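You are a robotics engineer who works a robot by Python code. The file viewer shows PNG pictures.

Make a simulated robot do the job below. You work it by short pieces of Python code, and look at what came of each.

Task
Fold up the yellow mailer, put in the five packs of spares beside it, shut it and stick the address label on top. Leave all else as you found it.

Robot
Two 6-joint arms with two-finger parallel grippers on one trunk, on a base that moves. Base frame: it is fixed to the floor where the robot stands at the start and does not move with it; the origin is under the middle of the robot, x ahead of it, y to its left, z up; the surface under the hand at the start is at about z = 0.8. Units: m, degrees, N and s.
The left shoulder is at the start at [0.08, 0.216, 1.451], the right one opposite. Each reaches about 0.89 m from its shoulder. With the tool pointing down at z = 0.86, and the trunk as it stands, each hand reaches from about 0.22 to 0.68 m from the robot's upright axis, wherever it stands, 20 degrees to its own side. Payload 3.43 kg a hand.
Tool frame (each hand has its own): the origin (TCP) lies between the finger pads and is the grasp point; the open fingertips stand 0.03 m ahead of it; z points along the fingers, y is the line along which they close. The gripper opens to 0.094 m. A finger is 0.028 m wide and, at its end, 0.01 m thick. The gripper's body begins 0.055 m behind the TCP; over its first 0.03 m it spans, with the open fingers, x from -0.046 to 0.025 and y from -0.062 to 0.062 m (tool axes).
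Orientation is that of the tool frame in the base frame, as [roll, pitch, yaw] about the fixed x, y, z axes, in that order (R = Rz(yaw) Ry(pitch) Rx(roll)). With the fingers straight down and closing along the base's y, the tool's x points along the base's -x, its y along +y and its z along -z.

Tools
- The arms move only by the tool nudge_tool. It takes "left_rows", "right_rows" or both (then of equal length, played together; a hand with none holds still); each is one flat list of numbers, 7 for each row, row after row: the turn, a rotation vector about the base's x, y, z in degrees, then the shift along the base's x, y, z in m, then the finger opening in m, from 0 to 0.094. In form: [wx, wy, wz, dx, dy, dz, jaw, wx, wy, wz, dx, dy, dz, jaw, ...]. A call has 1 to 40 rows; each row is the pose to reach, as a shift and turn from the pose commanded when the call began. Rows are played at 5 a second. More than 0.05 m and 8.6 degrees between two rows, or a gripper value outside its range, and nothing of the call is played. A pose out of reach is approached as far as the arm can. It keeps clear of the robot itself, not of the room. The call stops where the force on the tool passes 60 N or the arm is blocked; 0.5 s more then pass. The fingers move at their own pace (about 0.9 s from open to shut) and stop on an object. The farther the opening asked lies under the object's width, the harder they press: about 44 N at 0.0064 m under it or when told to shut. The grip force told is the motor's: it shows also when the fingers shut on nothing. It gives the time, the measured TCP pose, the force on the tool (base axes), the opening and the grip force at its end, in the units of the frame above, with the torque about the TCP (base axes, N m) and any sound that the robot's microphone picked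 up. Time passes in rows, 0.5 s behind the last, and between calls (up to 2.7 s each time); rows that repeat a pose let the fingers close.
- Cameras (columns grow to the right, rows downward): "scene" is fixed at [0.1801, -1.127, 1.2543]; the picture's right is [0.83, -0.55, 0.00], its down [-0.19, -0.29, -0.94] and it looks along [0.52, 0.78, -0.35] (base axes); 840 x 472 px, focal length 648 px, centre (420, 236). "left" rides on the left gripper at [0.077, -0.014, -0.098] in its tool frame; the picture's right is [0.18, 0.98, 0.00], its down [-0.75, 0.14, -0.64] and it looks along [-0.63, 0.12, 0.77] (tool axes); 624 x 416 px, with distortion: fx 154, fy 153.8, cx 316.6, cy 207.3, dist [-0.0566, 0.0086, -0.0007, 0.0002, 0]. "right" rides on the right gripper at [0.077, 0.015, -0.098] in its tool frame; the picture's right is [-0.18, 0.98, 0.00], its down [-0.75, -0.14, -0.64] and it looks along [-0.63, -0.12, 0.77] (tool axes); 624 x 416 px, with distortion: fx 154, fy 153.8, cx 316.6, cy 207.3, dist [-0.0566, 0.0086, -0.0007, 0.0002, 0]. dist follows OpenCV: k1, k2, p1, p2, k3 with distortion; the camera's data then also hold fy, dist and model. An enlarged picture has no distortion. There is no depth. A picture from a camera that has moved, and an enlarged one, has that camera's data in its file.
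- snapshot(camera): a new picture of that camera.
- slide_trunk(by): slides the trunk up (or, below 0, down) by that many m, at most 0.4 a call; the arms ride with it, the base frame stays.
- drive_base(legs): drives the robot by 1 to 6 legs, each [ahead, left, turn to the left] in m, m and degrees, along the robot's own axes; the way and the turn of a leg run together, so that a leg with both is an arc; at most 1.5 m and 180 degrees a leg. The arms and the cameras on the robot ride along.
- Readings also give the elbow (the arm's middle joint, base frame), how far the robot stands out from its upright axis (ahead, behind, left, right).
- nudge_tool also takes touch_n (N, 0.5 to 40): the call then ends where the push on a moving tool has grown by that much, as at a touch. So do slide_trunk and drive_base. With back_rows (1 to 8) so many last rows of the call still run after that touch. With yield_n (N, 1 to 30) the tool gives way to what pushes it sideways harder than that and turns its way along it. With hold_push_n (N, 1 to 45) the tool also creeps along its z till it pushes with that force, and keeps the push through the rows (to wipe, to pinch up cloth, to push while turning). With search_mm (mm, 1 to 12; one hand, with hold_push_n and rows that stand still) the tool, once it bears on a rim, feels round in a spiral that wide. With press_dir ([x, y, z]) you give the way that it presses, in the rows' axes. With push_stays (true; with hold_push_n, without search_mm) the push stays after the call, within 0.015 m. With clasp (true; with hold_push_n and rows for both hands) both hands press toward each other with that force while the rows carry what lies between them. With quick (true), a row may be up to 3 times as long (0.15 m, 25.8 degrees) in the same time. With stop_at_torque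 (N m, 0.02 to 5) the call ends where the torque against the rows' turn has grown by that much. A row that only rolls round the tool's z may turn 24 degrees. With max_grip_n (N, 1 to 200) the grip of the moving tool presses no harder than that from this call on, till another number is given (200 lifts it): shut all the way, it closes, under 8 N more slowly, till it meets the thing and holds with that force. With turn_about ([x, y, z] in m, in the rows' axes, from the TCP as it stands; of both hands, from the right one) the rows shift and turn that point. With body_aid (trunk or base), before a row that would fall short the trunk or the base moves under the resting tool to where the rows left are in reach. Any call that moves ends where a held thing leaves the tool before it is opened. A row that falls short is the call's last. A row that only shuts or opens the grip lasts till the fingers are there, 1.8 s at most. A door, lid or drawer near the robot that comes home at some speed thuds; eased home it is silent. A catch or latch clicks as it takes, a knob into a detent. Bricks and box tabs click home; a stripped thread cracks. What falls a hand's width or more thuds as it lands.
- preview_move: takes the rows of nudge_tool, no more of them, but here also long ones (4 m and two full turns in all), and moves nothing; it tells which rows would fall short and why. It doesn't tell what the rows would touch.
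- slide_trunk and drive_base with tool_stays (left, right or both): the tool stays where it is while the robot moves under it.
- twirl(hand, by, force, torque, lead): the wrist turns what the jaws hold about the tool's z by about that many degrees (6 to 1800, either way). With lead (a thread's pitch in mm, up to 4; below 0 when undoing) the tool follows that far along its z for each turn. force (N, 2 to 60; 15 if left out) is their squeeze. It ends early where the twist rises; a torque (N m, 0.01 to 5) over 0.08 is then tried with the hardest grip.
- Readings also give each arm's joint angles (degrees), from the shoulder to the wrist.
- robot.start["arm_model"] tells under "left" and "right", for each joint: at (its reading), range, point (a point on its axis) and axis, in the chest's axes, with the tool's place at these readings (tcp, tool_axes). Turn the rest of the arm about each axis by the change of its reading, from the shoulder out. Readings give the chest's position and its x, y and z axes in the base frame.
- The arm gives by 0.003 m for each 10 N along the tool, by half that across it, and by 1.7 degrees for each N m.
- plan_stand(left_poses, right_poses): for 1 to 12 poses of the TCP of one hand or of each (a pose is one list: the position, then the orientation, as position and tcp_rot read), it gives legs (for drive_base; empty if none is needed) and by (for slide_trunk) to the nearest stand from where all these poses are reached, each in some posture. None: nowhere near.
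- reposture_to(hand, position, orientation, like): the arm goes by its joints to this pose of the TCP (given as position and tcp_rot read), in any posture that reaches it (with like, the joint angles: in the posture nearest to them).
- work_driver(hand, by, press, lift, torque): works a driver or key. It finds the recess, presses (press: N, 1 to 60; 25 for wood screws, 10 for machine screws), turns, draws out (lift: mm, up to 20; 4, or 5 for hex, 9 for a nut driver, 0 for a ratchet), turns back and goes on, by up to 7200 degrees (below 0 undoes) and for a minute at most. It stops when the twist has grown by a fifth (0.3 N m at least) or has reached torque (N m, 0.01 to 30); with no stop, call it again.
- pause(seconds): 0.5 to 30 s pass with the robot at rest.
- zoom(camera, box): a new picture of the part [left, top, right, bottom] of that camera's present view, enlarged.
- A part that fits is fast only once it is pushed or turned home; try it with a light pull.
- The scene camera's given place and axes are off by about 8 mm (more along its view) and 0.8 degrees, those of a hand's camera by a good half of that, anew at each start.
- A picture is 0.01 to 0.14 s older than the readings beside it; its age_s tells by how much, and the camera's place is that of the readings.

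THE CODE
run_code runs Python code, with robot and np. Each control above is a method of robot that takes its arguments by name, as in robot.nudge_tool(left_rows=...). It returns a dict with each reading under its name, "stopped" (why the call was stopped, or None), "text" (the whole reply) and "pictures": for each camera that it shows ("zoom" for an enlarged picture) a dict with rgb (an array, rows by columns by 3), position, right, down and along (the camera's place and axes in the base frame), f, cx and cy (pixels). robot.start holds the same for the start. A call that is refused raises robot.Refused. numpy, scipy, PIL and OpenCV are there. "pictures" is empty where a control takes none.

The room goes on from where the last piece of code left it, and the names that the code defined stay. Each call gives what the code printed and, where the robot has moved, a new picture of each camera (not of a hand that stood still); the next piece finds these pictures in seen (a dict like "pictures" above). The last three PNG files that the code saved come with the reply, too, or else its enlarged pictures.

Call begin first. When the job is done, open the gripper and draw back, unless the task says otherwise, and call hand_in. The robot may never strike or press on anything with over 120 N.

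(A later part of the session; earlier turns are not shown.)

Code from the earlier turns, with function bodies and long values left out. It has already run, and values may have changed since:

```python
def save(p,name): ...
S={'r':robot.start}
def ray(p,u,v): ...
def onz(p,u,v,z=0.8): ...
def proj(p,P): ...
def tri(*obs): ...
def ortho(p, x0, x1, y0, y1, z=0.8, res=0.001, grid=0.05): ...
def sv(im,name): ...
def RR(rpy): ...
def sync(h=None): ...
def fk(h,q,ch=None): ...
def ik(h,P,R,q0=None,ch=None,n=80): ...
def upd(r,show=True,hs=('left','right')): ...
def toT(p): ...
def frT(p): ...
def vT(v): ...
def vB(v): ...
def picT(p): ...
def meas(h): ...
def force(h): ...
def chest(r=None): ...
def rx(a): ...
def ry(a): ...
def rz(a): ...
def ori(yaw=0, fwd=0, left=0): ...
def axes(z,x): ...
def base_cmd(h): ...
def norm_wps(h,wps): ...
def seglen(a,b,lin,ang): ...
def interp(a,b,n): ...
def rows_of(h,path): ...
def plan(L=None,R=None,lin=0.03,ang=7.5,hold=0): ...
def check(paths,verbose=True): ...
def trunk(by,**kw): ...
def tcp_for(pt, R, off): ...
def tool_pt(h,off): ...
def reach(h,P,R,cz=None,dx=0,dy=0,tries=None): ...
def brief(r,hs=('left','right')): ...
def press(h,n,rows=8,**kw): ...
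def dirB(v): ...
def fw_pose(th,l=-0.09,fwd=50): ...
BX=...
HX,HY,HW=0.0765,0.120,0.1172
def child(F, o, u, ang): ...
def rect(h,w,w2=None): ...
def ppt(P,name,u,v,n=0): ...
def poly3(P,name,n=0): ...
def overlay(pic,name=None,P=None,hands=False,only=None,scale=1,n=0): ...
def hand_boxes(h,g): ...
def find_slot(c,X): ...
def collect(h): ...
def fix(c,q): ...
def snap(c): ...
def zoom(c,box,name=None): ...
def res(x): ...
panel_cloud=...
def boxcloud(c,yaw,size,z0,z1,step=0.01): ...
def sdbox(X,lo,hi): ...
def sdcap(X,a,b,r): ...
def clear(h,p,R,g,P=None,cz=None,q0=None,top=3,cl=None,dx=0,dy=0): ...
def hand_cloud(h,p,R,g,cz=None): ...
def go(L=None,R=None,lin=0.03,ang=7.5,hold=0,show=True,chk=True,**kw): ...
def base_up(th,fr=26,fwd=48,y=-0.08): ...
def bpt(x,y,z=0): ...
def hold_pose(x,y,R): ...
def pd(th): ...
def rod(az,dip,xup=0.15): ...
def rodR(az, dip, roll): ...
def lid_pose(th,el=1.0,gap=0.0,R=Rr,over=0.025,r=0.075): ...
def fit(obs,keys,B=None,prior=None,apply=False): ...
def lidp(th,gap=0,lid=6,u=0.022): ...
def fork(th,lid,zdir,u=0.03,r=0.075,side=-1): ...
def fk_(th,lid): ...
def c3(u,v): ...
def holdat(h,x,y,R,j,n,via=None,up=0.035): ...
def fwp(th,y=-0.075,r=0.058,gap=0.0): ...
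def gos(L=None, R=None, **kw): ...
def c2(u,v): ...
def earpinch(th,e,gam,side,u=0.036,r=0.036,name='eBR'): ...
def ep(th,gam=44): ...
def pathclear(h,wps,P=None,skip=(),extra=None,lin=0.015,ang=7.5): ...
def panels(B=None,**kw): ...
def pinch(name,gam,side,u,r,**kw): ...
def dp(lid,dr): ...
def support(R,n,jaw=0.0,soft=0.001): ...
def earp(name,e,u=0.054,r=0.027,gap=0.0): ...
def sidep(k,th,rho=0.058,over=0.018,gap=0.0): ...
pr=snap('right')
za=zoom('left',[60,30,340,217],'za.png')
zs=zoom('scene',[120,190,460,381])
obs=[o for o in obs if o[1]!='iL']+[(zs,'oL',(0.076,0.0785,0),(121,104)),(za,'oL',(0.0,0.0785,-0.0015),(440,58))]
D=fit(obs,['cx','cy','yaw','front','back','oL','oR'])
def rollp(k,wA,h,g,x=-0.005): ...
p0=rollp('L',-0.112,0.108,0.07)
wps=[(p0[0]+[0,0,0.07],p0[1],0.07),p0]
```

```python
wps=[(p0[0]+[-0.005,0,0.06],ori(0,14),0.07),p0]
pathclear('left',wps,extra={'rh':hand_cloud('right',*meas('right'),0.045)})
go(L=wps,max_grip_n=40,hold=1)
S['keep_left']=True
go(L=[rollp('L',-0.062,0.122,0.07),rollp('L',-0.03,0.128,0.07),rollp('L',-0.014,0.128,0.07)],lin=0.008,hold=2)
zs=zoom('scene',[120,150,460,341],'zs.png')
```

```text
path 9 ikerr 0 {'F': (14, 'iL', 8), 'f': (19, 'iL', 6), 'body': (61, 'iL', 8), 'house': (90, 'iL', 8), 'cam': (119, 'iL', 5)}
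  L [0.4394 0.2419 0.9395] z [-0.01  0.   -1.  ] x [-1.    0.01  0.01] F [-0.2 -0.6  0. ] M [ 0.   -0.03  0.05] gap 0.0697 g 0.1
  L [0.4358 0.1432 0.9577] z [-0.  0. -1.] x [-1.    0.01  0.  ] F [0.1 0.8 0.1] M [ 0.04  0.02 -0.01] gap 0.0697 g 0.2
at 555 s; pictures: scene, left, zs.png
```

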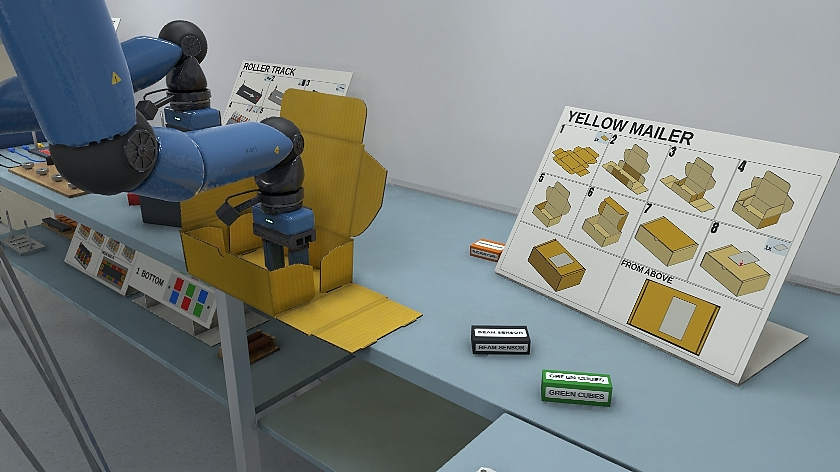

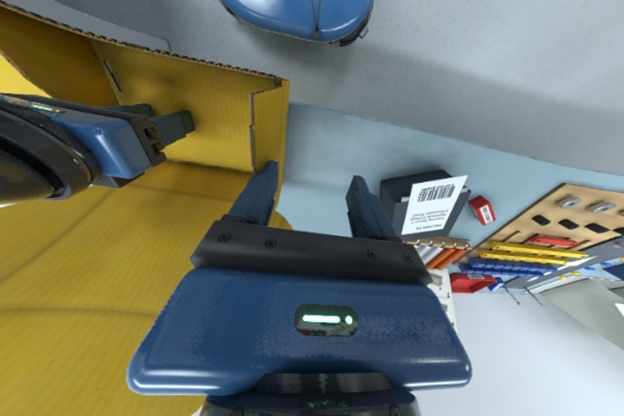

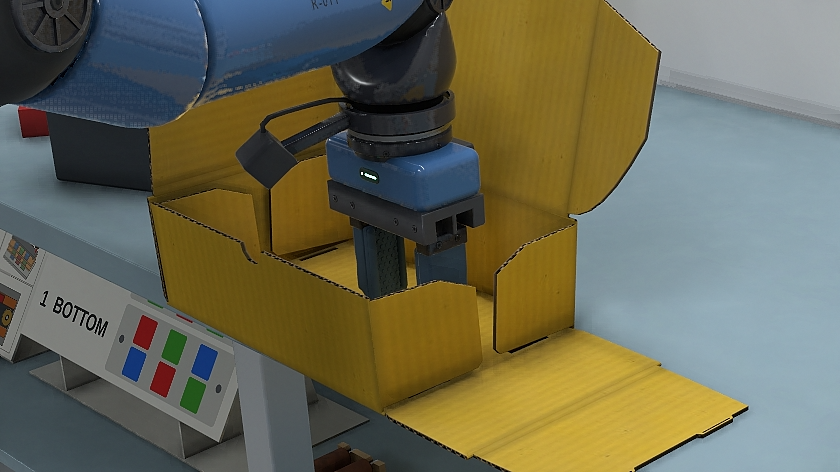

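```python
def arcA(k,th,g=0.07,r=0.056):
    t=np.radians(th); return rollp(k,r*np.sin(t)-0.01+0.006*(th/90),0.078+r*np.cos(t)+0.003*(th/90),g)
go(L=[arcA('L',t) for t in(10,25,40,55)],lin=0.007,hold=2)
pr=snap('right'); save(pr,'r.png')
zs=zoom('scene',[120,150,460,341],'zs.png')
```

```text
L [0.4364 0.0891 0.9425] z [-0.  0. -1.] x [-1.    0.01  0.  ] F [1.3 2.5 0.6] M [ 0.06 -0.01  0.02] gap 0.0692 g 0.1
at 558 s; pictures: scene, left, r.png, zs.png
```

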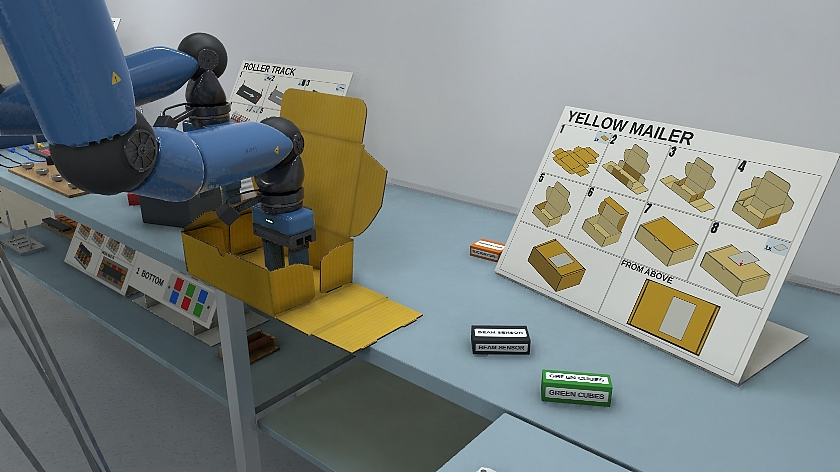

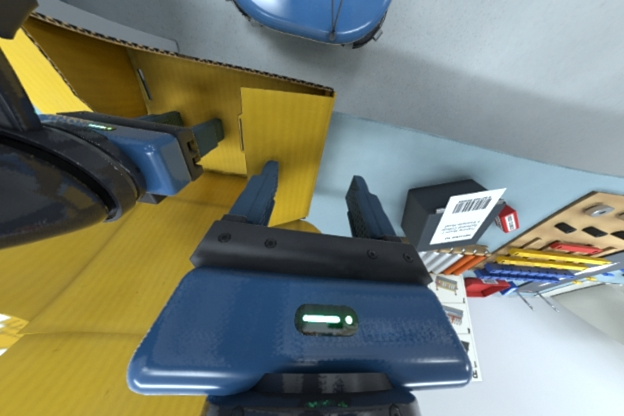

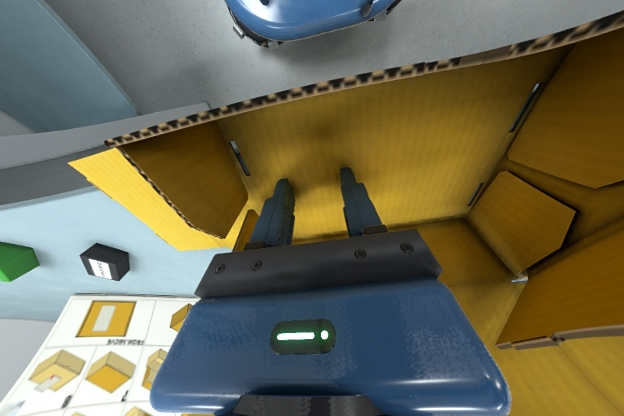

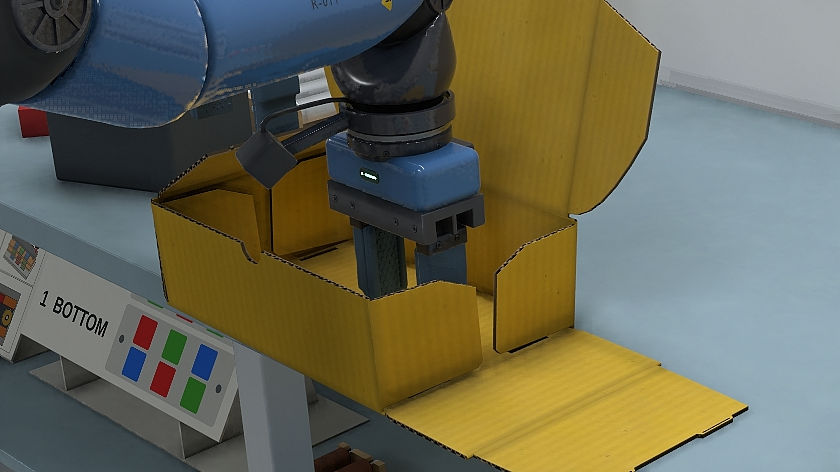

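```python
go(L=[arcA('L',t) for t in(70,85)]+[rollp('L',0.052,0.078,0.07),rollp('L',0.052,0.066,0.07)],lin=0.005,hold=2)
pr=snap('right'); save(pr,'r.png')
zs=zoom('scene',[150,190,300,275],'zs.png')
```

```text
L [0.4354 0.076  0.8968] z [-0. -0. -1.] x [-1.    0.01  0.  ] F [-1.  -0.6  1.7] M [-0.07  0.   -0.02] gap 0.0695 g 0.4
at 560 s; pictures: scene, left, r.png, zs.png
```

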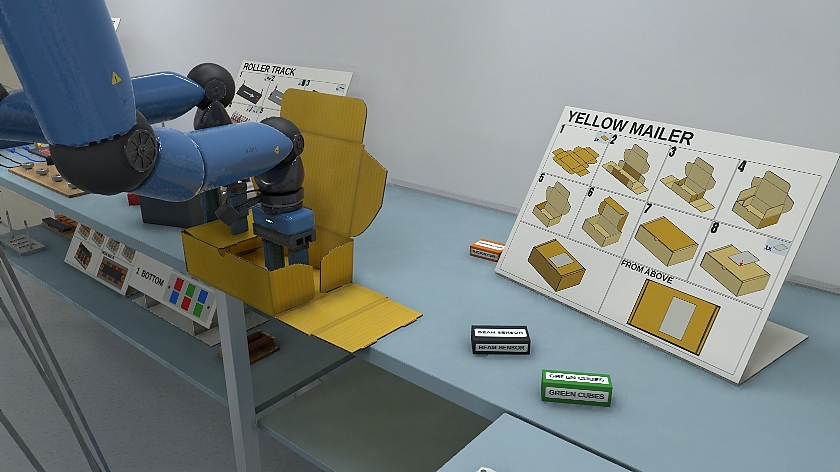

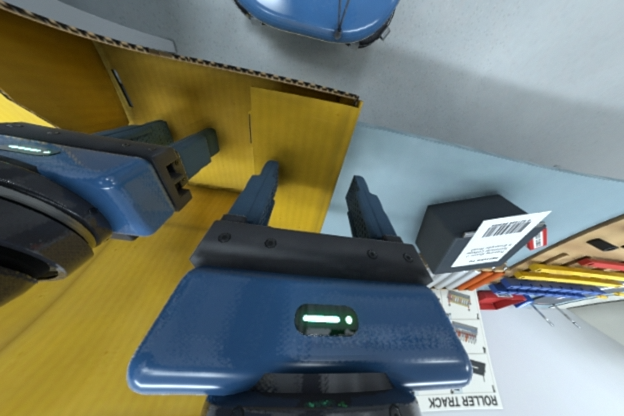

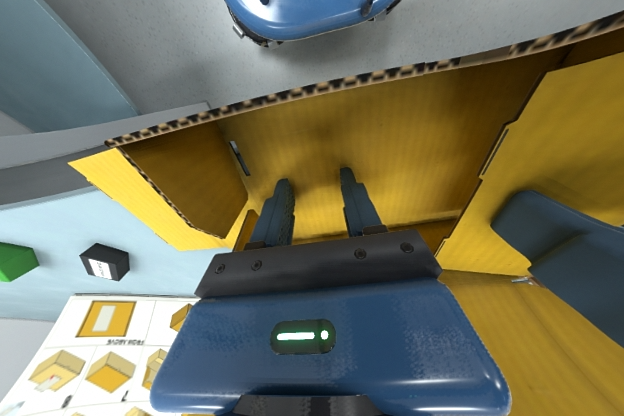

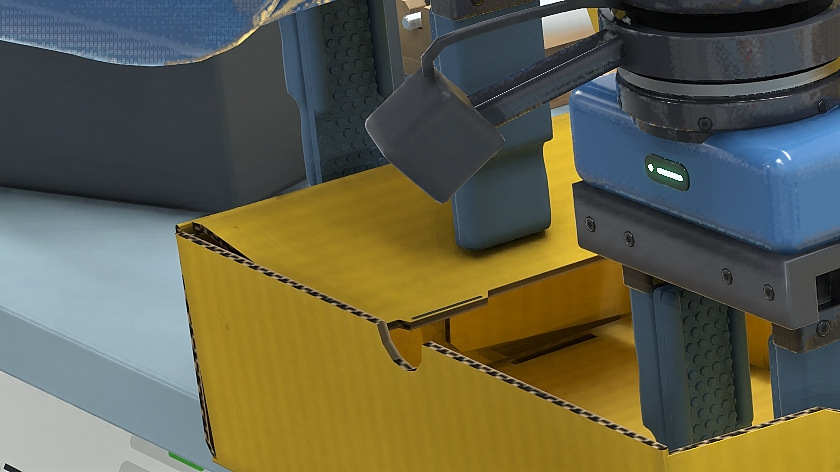

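```python
gos(L=[rollp('L',0.050,0.060,0.056),rollp('L',0.047,0.0515,0.051),rollp('L',0.040,0.042,0.044),rollp('L',0.033,0.035,0.037)],lin=0.003,hold=2)
pr=snap('right'); save(pr,'r.png')
zs=zoom('scene',[150,190,300,275],'zs.png')
```

```text
L [0.4368 0.0771 0.8802] z [ 0.01  0.01 -1.  ] x [-1.    0.01 -0.01] F [-3.3 -1.7 34. ] M [0.52 0.17 0.03] gap 0.0372 g 3.1
at 563 s; pictures: scene, left, r.png, zs.png
```

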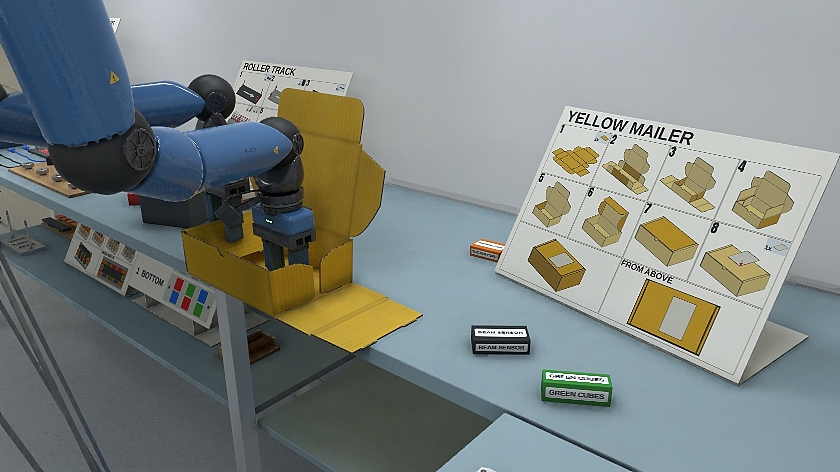

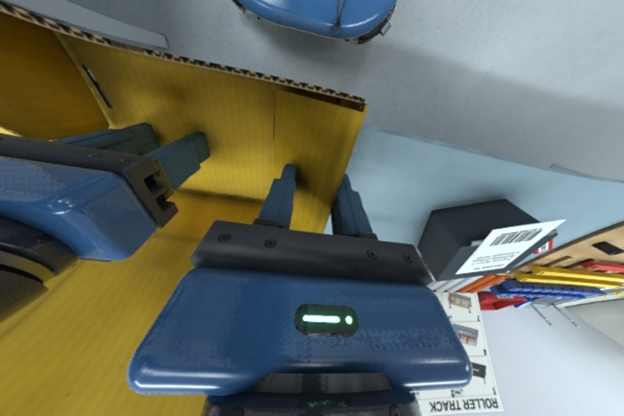

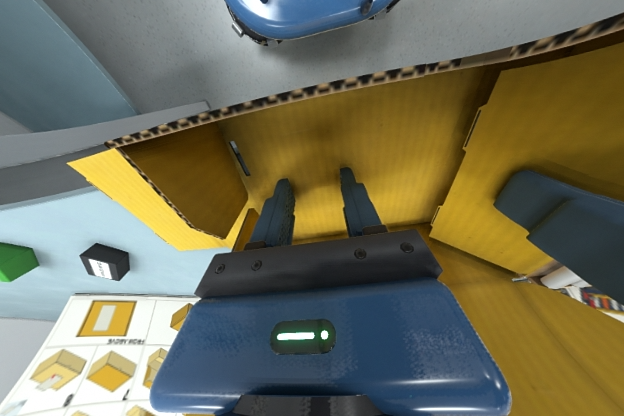

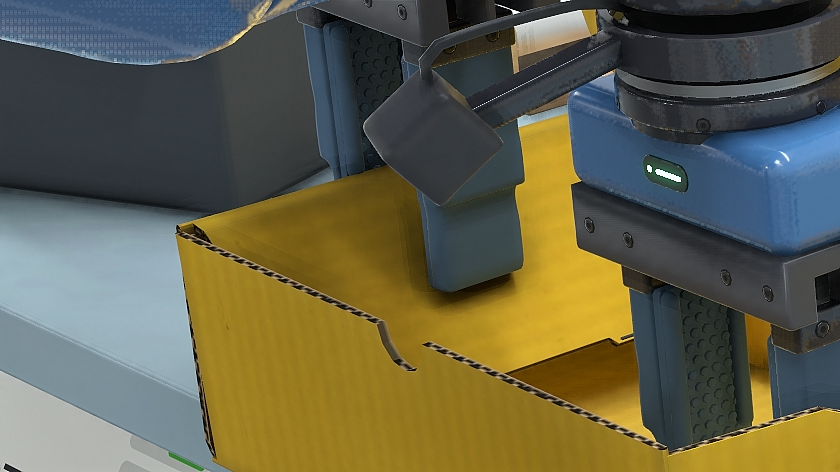

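```python
def rollq(k,wB,hB,g,tilt,x=-0.005):
    s=1 if k=='L' else -1
    R=rz(BX['yaw'])*ori(0,0,-s*tilt)
    return (tcp_for(bpt(x,s*(HY-wB),hB),R,[0,s*g/2,0.03]),R,g)
gos(L=[rollp('L',0.033,0.054,0.037)],lin=0.005,hold=1)
gos(L=[rollq('L',-0.003,0.052,0.037,10)],lin=0.004,ang=4,hold=1)
gos(L=[rollq('L',-0.003,0.028,0.037,10)],lin=0.003,hold=1,touch_n=12)
pr=snap('right'); save(pr,'r.png')
zs=zoom('scene',[150,190,300,275],'zs.png')
```

```text
L [0.4369 0.0785 0.8802] z [ 0.  0. -1.] x [-1.    0.01 -0.  ] F [-2.4 -0.8  3.6] M [-0.05  0.03  0.01] gap 0.037 g 1.7
  STOPPED stopped in row 4 (left hand): the held thing left the tool; the commanded pose is now the measured one
  L [0.4353 0.0794 0.8876] z [ 0.01 -0.   -1.  ] x [-1.    0.01 -0.01] F [-0.3 -2.2  1.5] M [-0.08  0.    0.02] gap 0.037 g 1.3
  L [0.437  0.083  0.8871] z [-0.   -0.17 -0.98] x [-1.    0.01 -0.  ] F [-0.5  2.4  2.2] M [ 0.03  0.04 -0.02] gap 0.0368 g 1.3
  L [0.4358 0.0823 0.8656] z [ 0.   -0.17 -0.99] x [-1.    0.01 -0.01] F [1.7 2.1 4.8] M [0.05 0.02 0.  ] gap 0.0375 g 2.4
at 569 s; pictures: scene, left, r.png, zs.png
```

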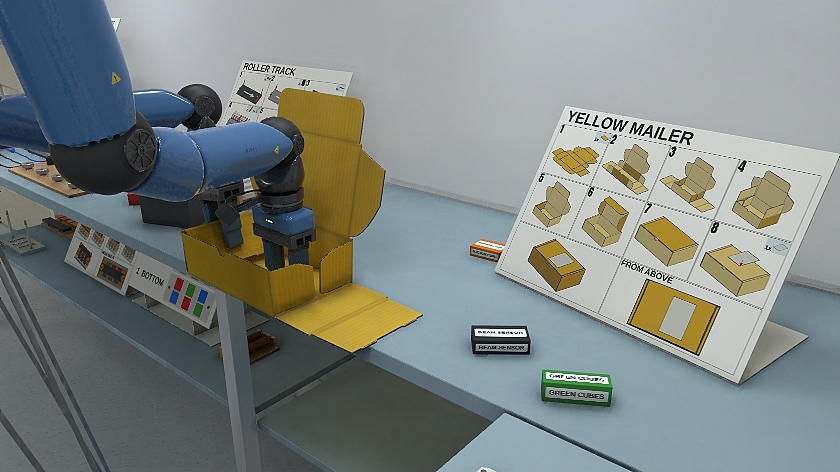

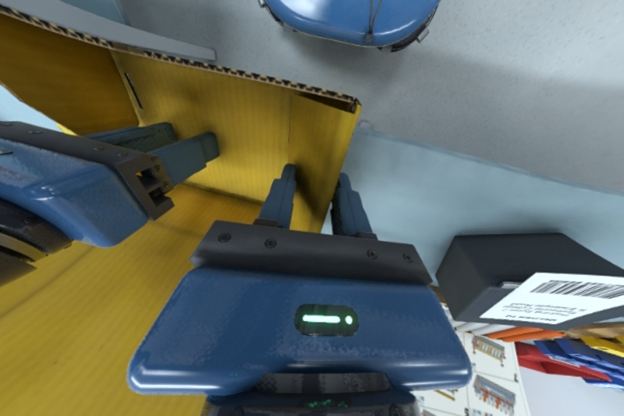

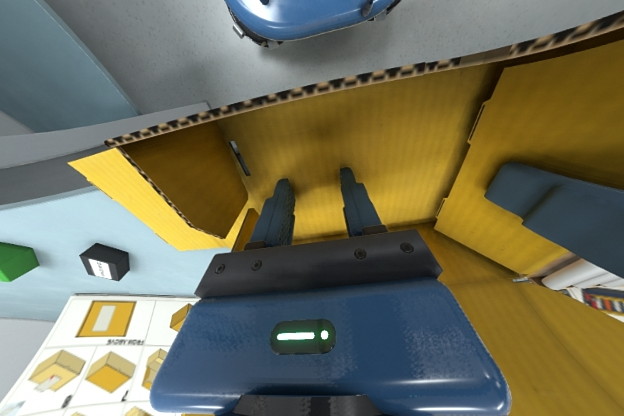

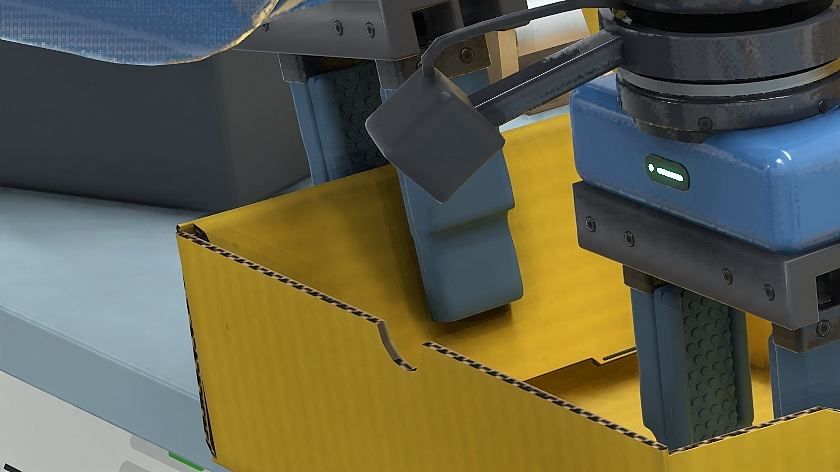

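```python
gos(L=[rollq('L',-0.0035,0.026,0.031,5),rollq('L',-0.0035,0.025,0.025,0),rollq('L',-0.0035,0.025,0.019,0)],lin=0.002,ang=2.5,hold=2)
pr=snap('right'); save(pr,'r.png')
zs=zoom('scene',[150,190,300,275],'zs.png')
```

```text
L [0.4342 0.0867 0.8601] z [ 0.01 -0.03 -1.  ] x [-1.    0.01 -0.01] F [-2.   3.3 10.6] M [-1.14  0.06  0.  ] gap 0.023 g 29.1
at 570 s; pictures: scene, left, r.png, zs.png
```

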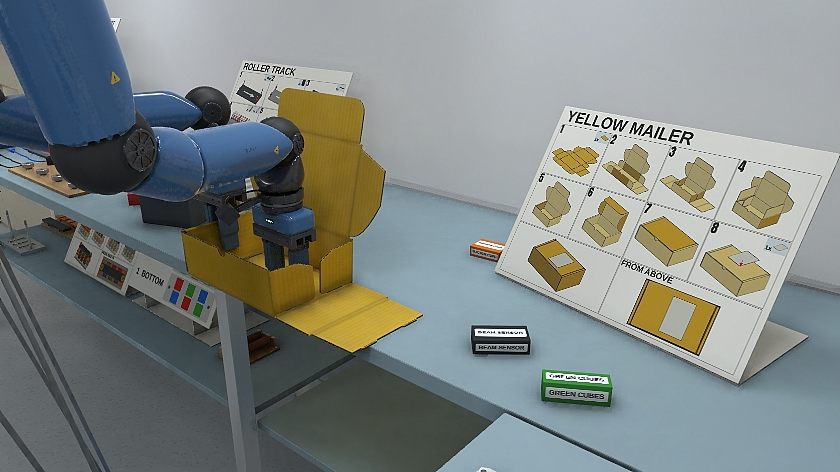

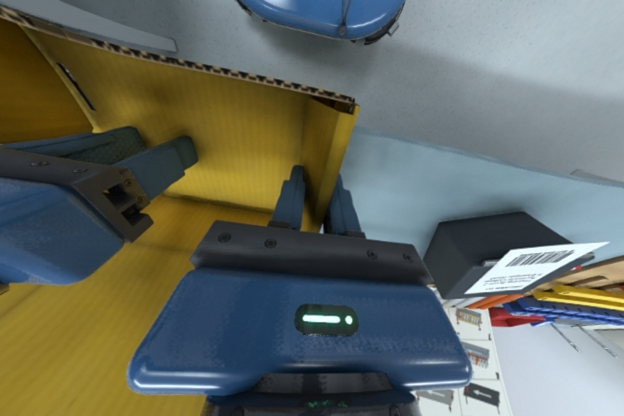

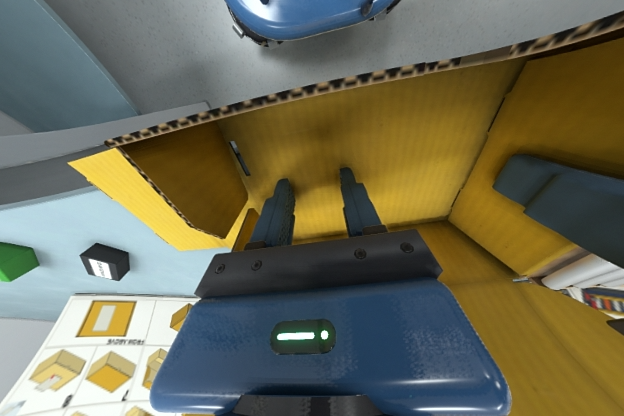

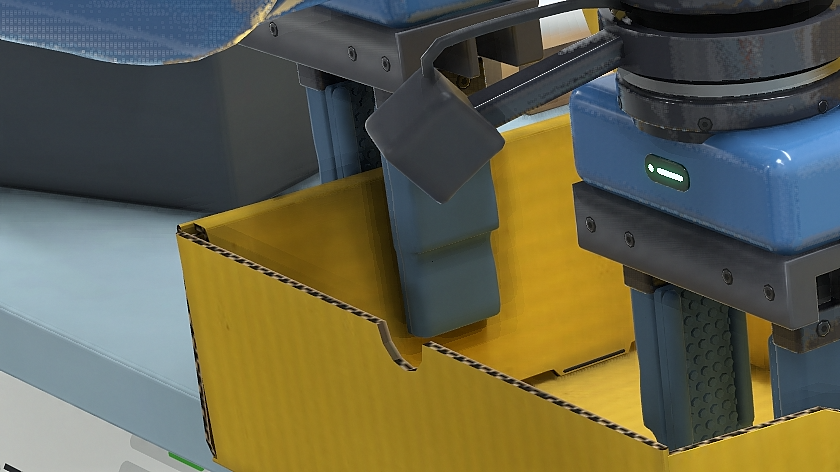

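```python
zr=zoom('right',[420,40,570,240],'zr.png')
zs=zoom('scene',[215,235,285,275],'zs.png')
zl=zoom('left',[260,80,400,220],'zl.png')
print(S['r']['text'])
```

```text
time: 570.3
left_position: [0.4668, -0.0771, 0.8601]
left_tcp_rot: [-178.1, 0.4, -164.7]
left_wrist_force: [-2.8, 2.6, 10.6]
left_mean force: [-2.7, 2.41, 10.37]
left_moment: [-1.11, -0.26, 0.0]
left_finger_gap: 0.023
left_gripper_force: 29.1
left_joint angles: [-18.7, 4.0, 0.0, 86.5, 1.8, -89.7, 18.1]
left_elbow: [0.1519, -0.0554, 1.0978]
right_position: [0.5166, -0.238, 0.8339]
right_tcp_rot: [179.9, 0.2, -164.0]
right_wrist_force: [-1.1, -2.9, 27.5]
right_mean force: [-0.6, -2.9, 27.3]
right_still pressing with: 28
right_moment: [-0.27, 0.05, -0.01]
right_finger_gap: 0.0467
right_gripper_force: 4.6
right_joint angles: [-20.4, 5.8, 0.0, 79.3, 0.1, -85.0, 20.5]
right_elbow: [0.2667, -0.4211, 1.1033]
left joints allow a turn about the tool's z of: [190.0, -150.0]
trunk travel left (down, up): [-0.789, 0.051]
robot x, y, heading: [0.0733, -0.28, 15.7]
stands out: [0.488, 0.358, 0.364, 0.358]
chest position: [0.0684, -0.2808, 1.4565]
chest axes: [[0.9617, 0.2741, 0.0033], [-0.2741, 0.9617, -0.0005], [-0.0033, -0.0004, 1.0]]
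at 570 s; pictures: zr.png, zs.png, zl.png
```

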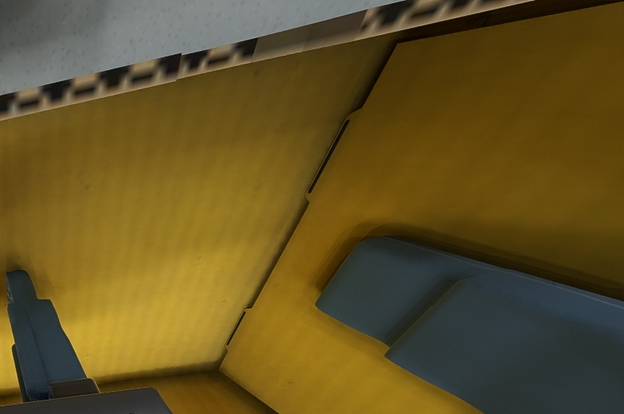

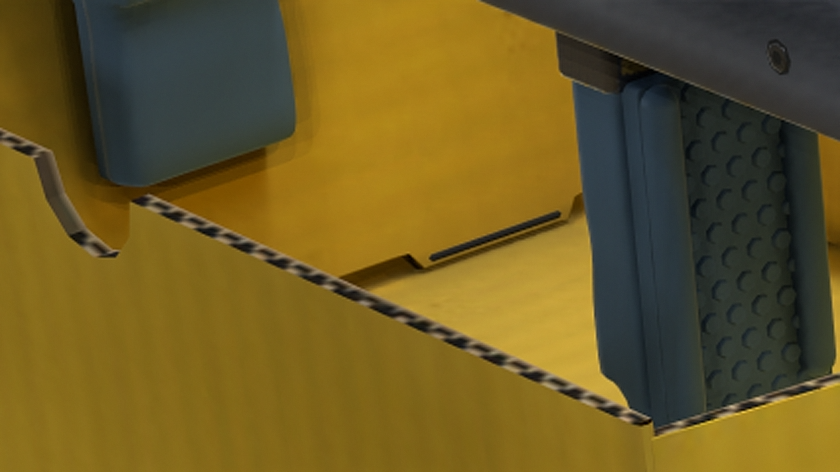

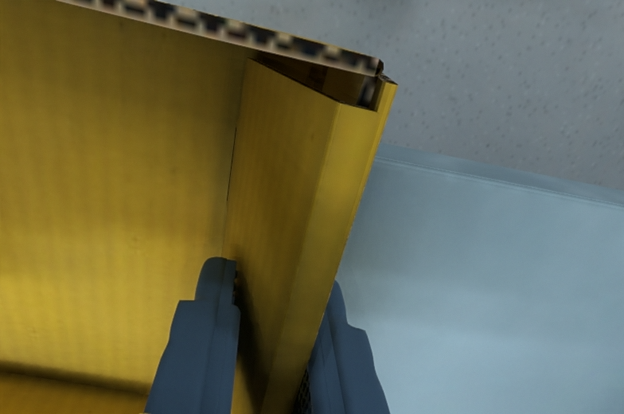

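```python
r=gos(L=[rollq('L',-0.003,0.029,0.018,0),rollq('L',-0.003,0.030,0.015,0)],lin=0.001,ang=2.5,hold=3,max_grip_n=60)
zr=zoom('right',[420,40,570,240],'zr.png')
zl=zoom('left',[260,80,400,220],'zl.png')
```

```text
L [0.4349 0.0862 0.8605] z [ 0.   -0.04 -1.  ] x [-1.    0.01 -0.01] F [ 2.8 -1.2 -1.8] M [-1.31 -0.19  0.05] gap 0.0205 g 35.1
at 572 s; pictures: scene, zr.png, zl.png
```

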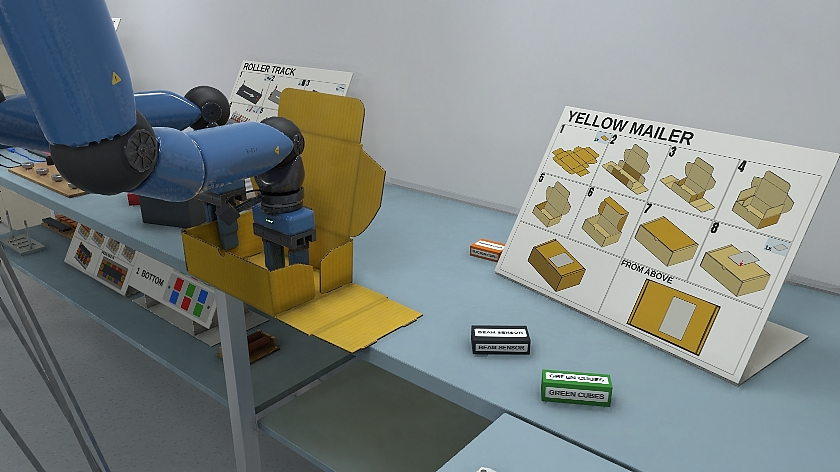

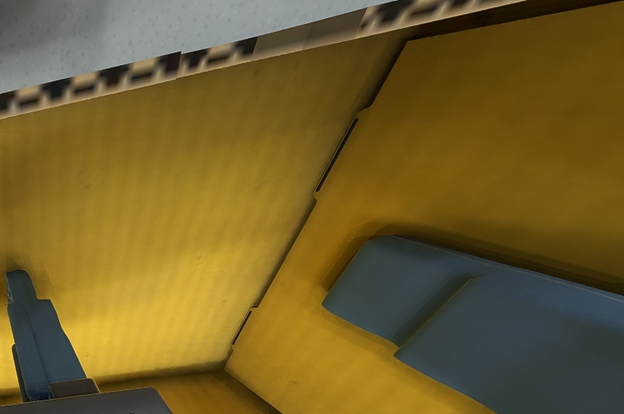

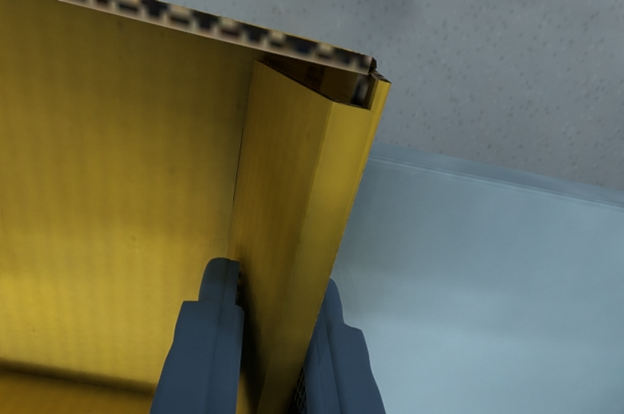

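```python
def rollq2(k,wB,hB,g,gc,tilt,x=-0.005):
    p,R,_=rollq(k,wB,hB,g,tilt,x); return (p,R,gc)
r=gos(L=[rollq2('L',-0.003,0.031,0.015,0.011,-1),rollq2('L',-0.003,0.031,0.013,0.008,-2)],lin=0.001,ang=0.7,hold=3,max_grip_n=60)
zr=zoom('right',[420,40,570,240],'zr.png')
zl=zoom('left',[260,80,400,220],'zl.png')
```

```text
L [0.4361 0.089  0.863 ] z [ 0.01 -0.01 -1.  ] x [-1.    0.01 -0.01] F [ 1.1  2.6 -1.4] M [-1.49  0.14 -0.08] gap 0.0166 g 38.7
at 574 s; pictures: scene, left, zr.png, zl.png
```

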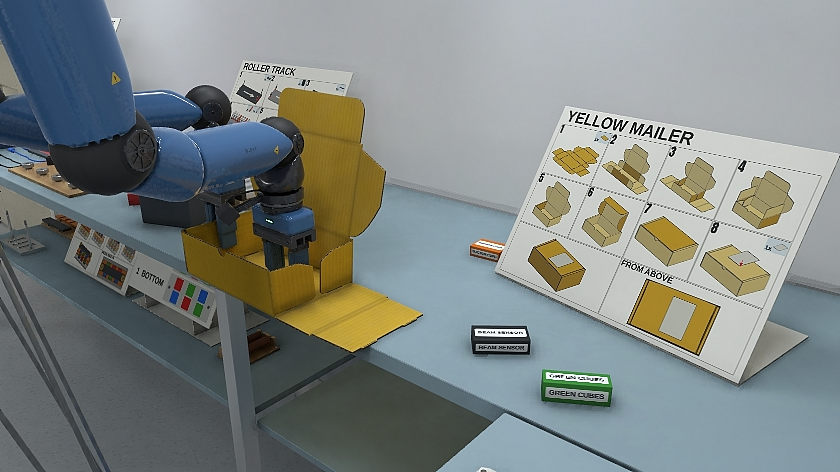

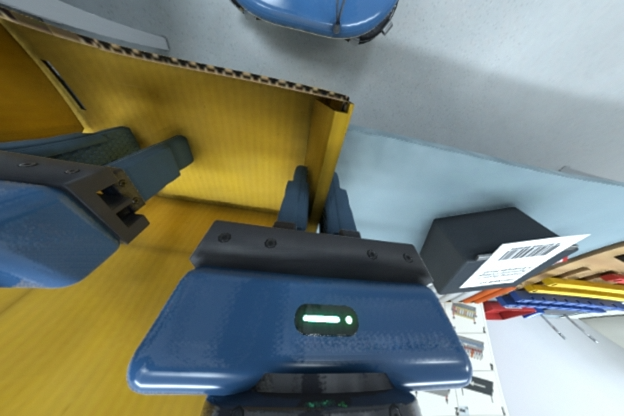

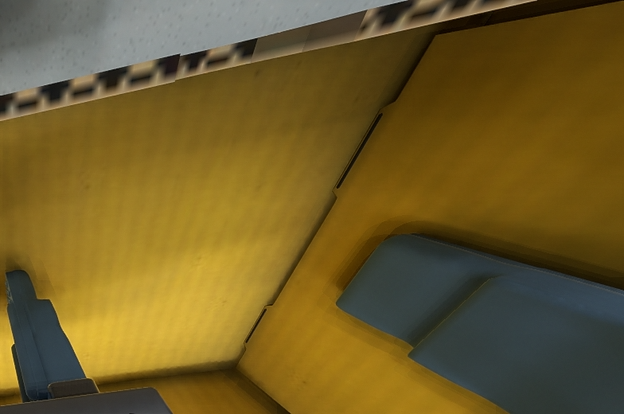

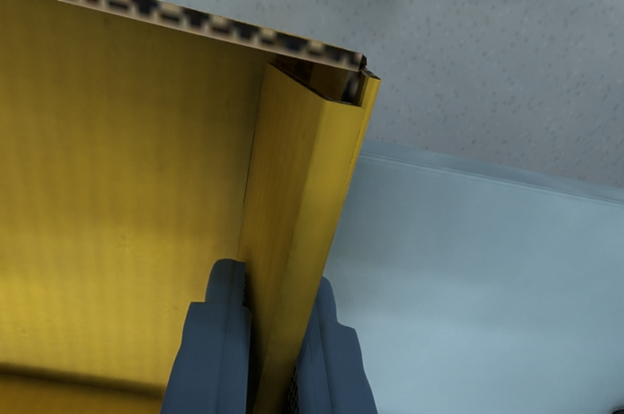

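```python
r=gos(L=[rollq2('L',-0.0035,0.031,0.012,0.004,-3),rollq2('L',-0.0045,0.031,0.012,0.002,-4)],lin=0.001,ang=0.5,hold=3,max_grip_n=60)
zr=zoom('right',[420,40,570,240],'zr.png')
zl=zoom('left',[260,80,400,220],'zl.png')
```

```text
L [0.4358 0.0897 0.8624] z [ 0.01  0.02 -1.  ] x [-1.    0.01 -0.01] F [ 1.3  1.6 -1.5] M [-1.65 -0.16  0.02] gap 0.0157 g 34.0
at 575 s; pictures: scene, zr.png, zl.png
```

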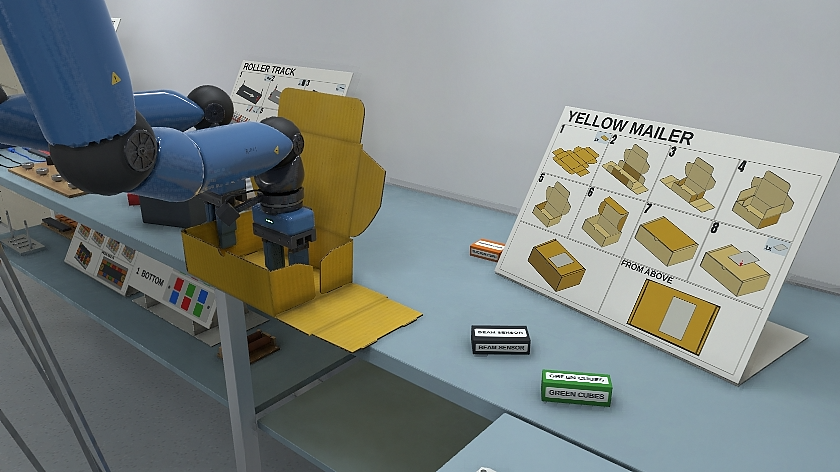

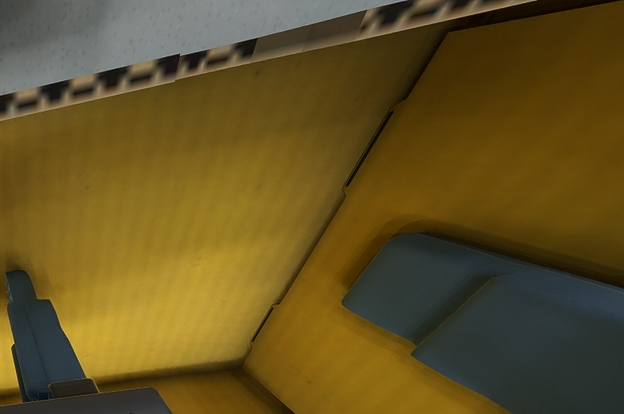

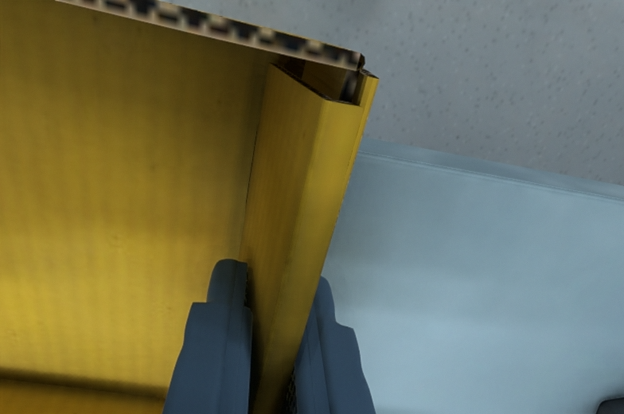

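```python
def tobox(P):
    return np.round(rz(-BX['yaw']).apply(np.array(P)-BX['c']),4)
for px in[(407,100),(345,196),(280,304),(249,350)]: print(tobox(onz(zr,*px,z=0.803)))
for px in[(1080,168),(1020,263),(966,368),(936,411)]: print('slot',tobox(onz(obs[2][0],*c2(*px),z=0.803)))
zs=zoom('scene',[215,235,285,275],'zs.png')
```

```text
[-0.0553  0.1112  0.0015]
[-0.0249  0.1104  0.0015]
[0.0283 0.1115 0.0015]
[0.061  0.1102 0.0015]
slot [-0.0554  0.1132  0.0015]
slot [-0.0249  0.1121  0.0015]
slot [0.0269 0.1152 0.0015]
slot [0.0556 0.1123 0.0015]
at 575 s; pictures: zs.png
```

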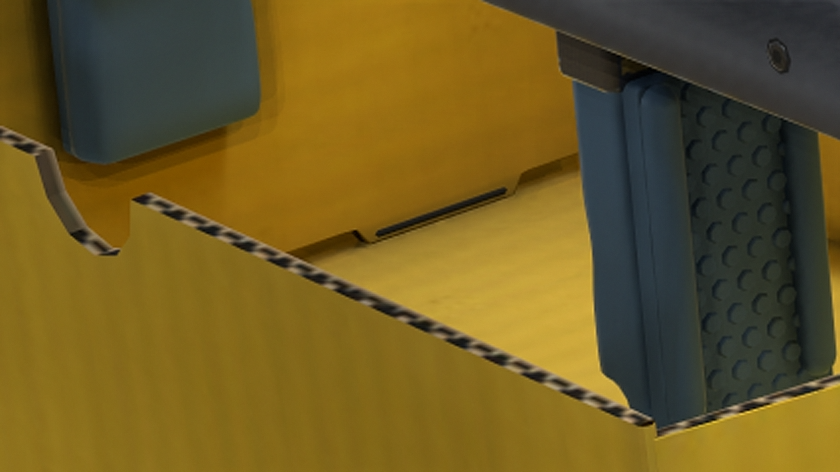

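```python
r=gos(L=[rollq2('L',-0.0055,0.031,0.012,0.0,-5.5),rollq2('L',-0.007,0.031,0.012,0.0,-7)],lin=0.001,ang=0.5,hold=3,max_grip_n=200)
zr=zoom('right',[420,40,570,240],'zr.png')
zs=zoom('scene',[215,235,285,275],'zs.png')
zl=zoom('left',[260,80,400,220],'zl.png')
```

```text
L [0.4358 0.0908 0.8631] z [ 0.01  0.09 -1.  ] x [-1.    0.01 -0.01] F [-2.5  3.8  3.8] M [-1.15  0.02 -0.06] gap 0.0143 g 37.9
at 577 s; pictures: scene, left, zr.png, zs.png, zl.png
```

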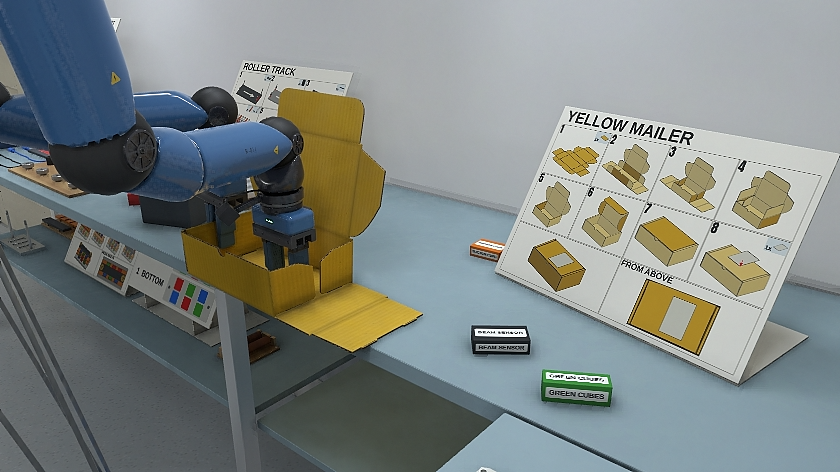

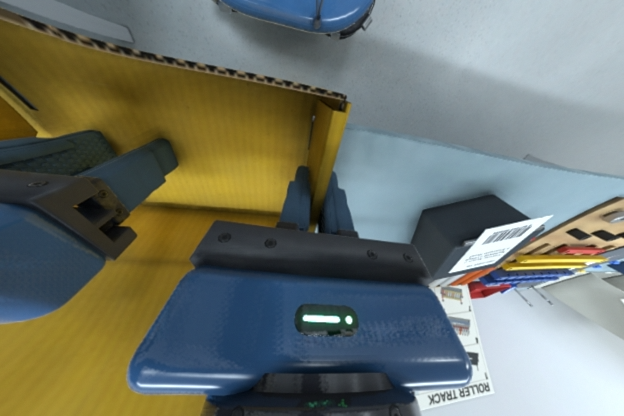

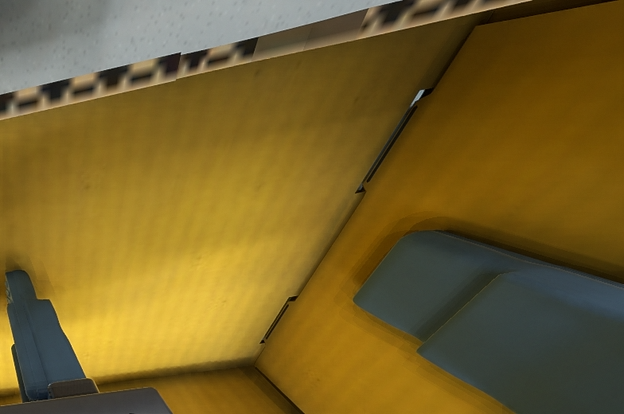

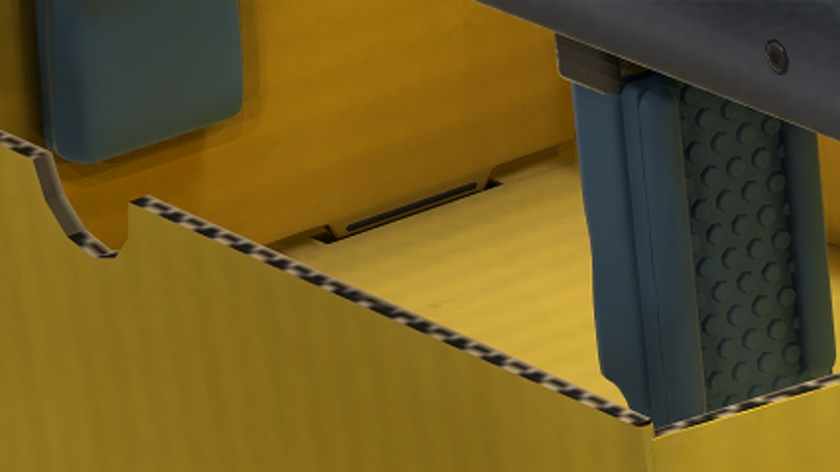

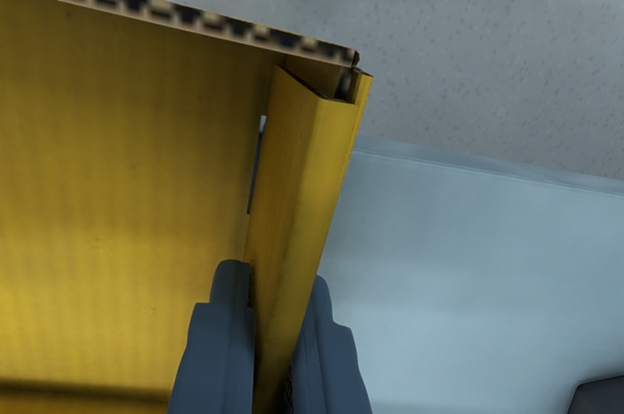

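```python
print([l for l in S['r']['text'].split('\n') if 'sound' in l or 'click' in l], [k for k in S['r'] if 'sound' in k or 'heard' in k])
r=gos(L=[rollq2('L',-0.006,0.027,0.012,0.0,-6)],lin=0.001,ang=0.5,hold=2)
zs=zoom('scene',[215,235,285,275],'zs1.png')
r=gos(L=[rollq2('L',-0.004,0.029,0.012,0.0,-2)],lin=0.001,ang=1,hold=1)
r=gos(L=[rollq2('L',-0.003,0.030,0.012,0.012,0),rollq2('L',-0.003,0.030,0.012,0.016,0),rollq2('L',-0.003,0.030,0.012,0.020,0),rollq2('L',-0.003,0.030,0.012,0.026,0)],lin=0.001,ang=1,hold=3)
zr=zoom('right',[420,40,570,240],'zr.png')
zs=zoom('scene',[215,235,285,275],'zs.png')
```

```text
[] []
  L [0.4358 0.0908 0.8631] z [ 0.01  0.09 -1.  ] x [-1.    0.01 -0.01] F [-4.3  8.2 13.2] M [-0.92 -0.43  0.05] gap 0.0142 g 37.2
  L [0.4358 0.0906 0.8632] z [ 0.    0.03 -1.  ] x [-1.    0.01 -0.  ] F [-0.1  7.1  5.1] M [-0.28  0.17 -0.05] gap 0.013 g 32.3
  L [0.4362 0.0907 0.8632] z [ 0.  0. -1.] x [-1.    0.01 -0.  ] F [-0.3  0.2 -0.1] M [-0.02  0.02 -0.01] gap 0.0255 g 0.1
   heard: click, click
at 583 s; pictures: scene, left, zs1.png, zr.png, zs.png
```

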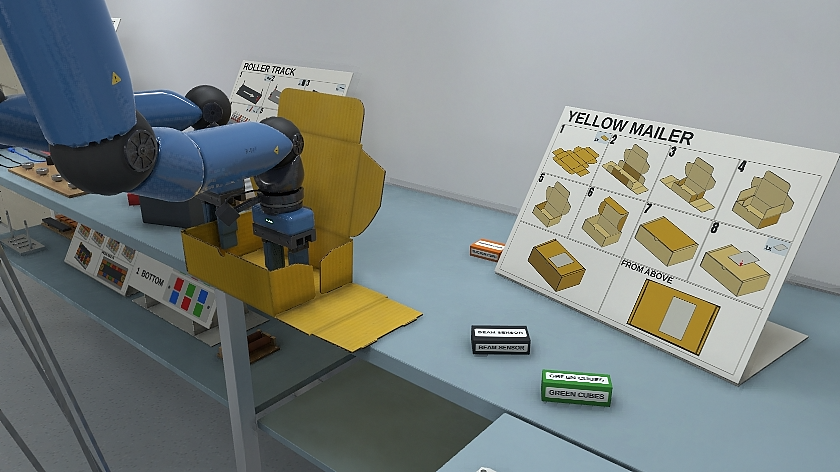

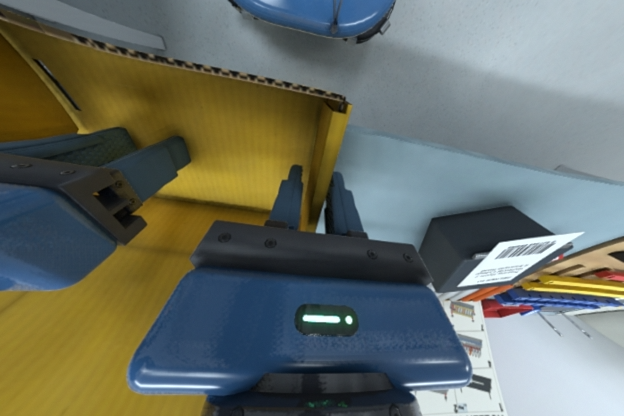

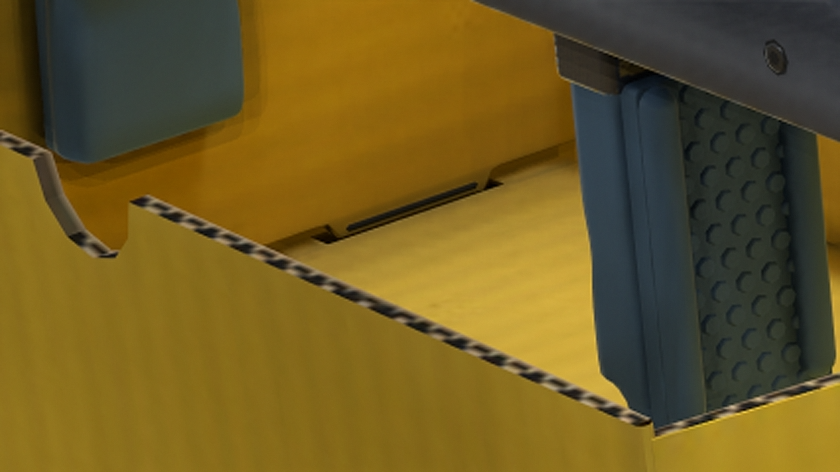

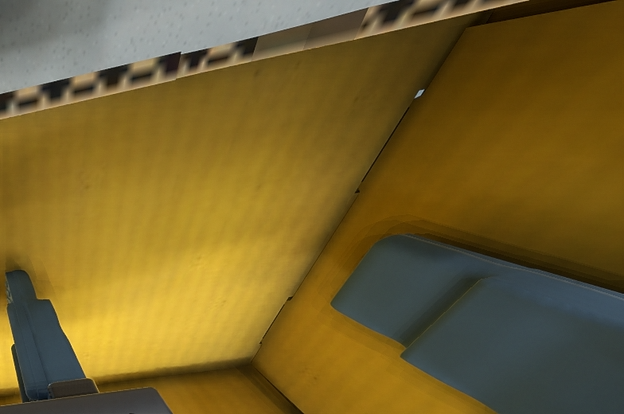

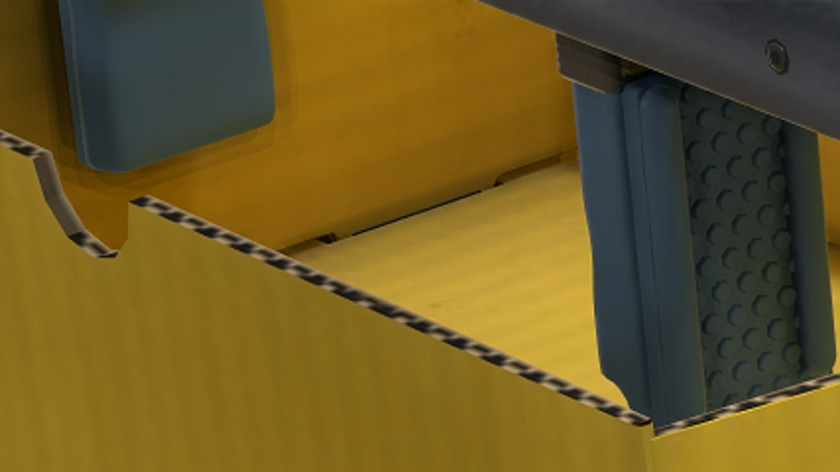

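```python
BX.update(oL=90,s1L=90,s2L=90,eFL=90,eBL=90)
S['keep_left']=False; sync('left')
pL,RL=meas('left')
go(L=[(pL+[0,0,0.085],RL,0.03)],lin=0.015)
pR,RR=meas('right')
go(R=[(pR+[0,0,0.004],None),(pR+[0,0,0.03],None)],lin=0.012,show=False)
go(R=[(pR+[0,0,0.11],None)],lin=0.025)
p,R,P=sidep('R',0,over=0.022,gap=0.005); z=R.apply([0,0,1])
print(np.round(p,3),np.round(z,2))
hp,_=hold_pose(-0.003,0.012,ori(0))
LH={'lh':hand_cloud('left',hp,ori(0),0.085)}
via=[(np.array([0.42,-0.20,0.95]),ori(0,15),0.0),(np.array([0.33,-0.21,0.90]),R,0.0),(p-z*0.04+[-0.01,0,0.0],R,0.0),(p,R,0.0)]
pathclear('right',via,extra=LH)
for th in(0,20,40,60,75,86):
    p_,R_,P_=sidep('R',th,over=0.022); cl=panel_cloud(P_); cl.update(LH)
    print(th,np.round(p_,3),clear('right',p_,R_,0.0,cl=cl,top=4))
```

```text
L [0.4348 0.0894 0.9473] z [-0. -0. -1.] x [-1.    0.01  0.  ] F [ 0.  -0.3  0.4] M [-0.02 -0.    0.02] gap 0.0299 g 0.0
Traceback (most recent call last):
  File "code7", line 56, in plan
    W={h:norm_wps(h,w) for h,w in(('left',L),('right',R)) if w is not None}
         ~~~~~~~~^^^^^
  File "code7", line 39, in norm_wps
    p,R,j=base_cmd(h); out=[]
          ~~~~~~~~^^^
  File "code7", line 36, in base_cmd
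    p,R=meas(h); CMD[h][0]=p; CMD[h][1]=R
        ~~~~^^^
  File "code7", line 12, in meas
    r=S['r']; return toT(r[h+'_position']),RT.inv()*RR(r[h+'_tcp_rot'])
                                                    ~~^^^^^^^^^^^^^^^^^
TypeError: 'scipy.spatial.transform._rotation.Rotation' object is not callable
at 587 s; pictures: scene, right, left
```

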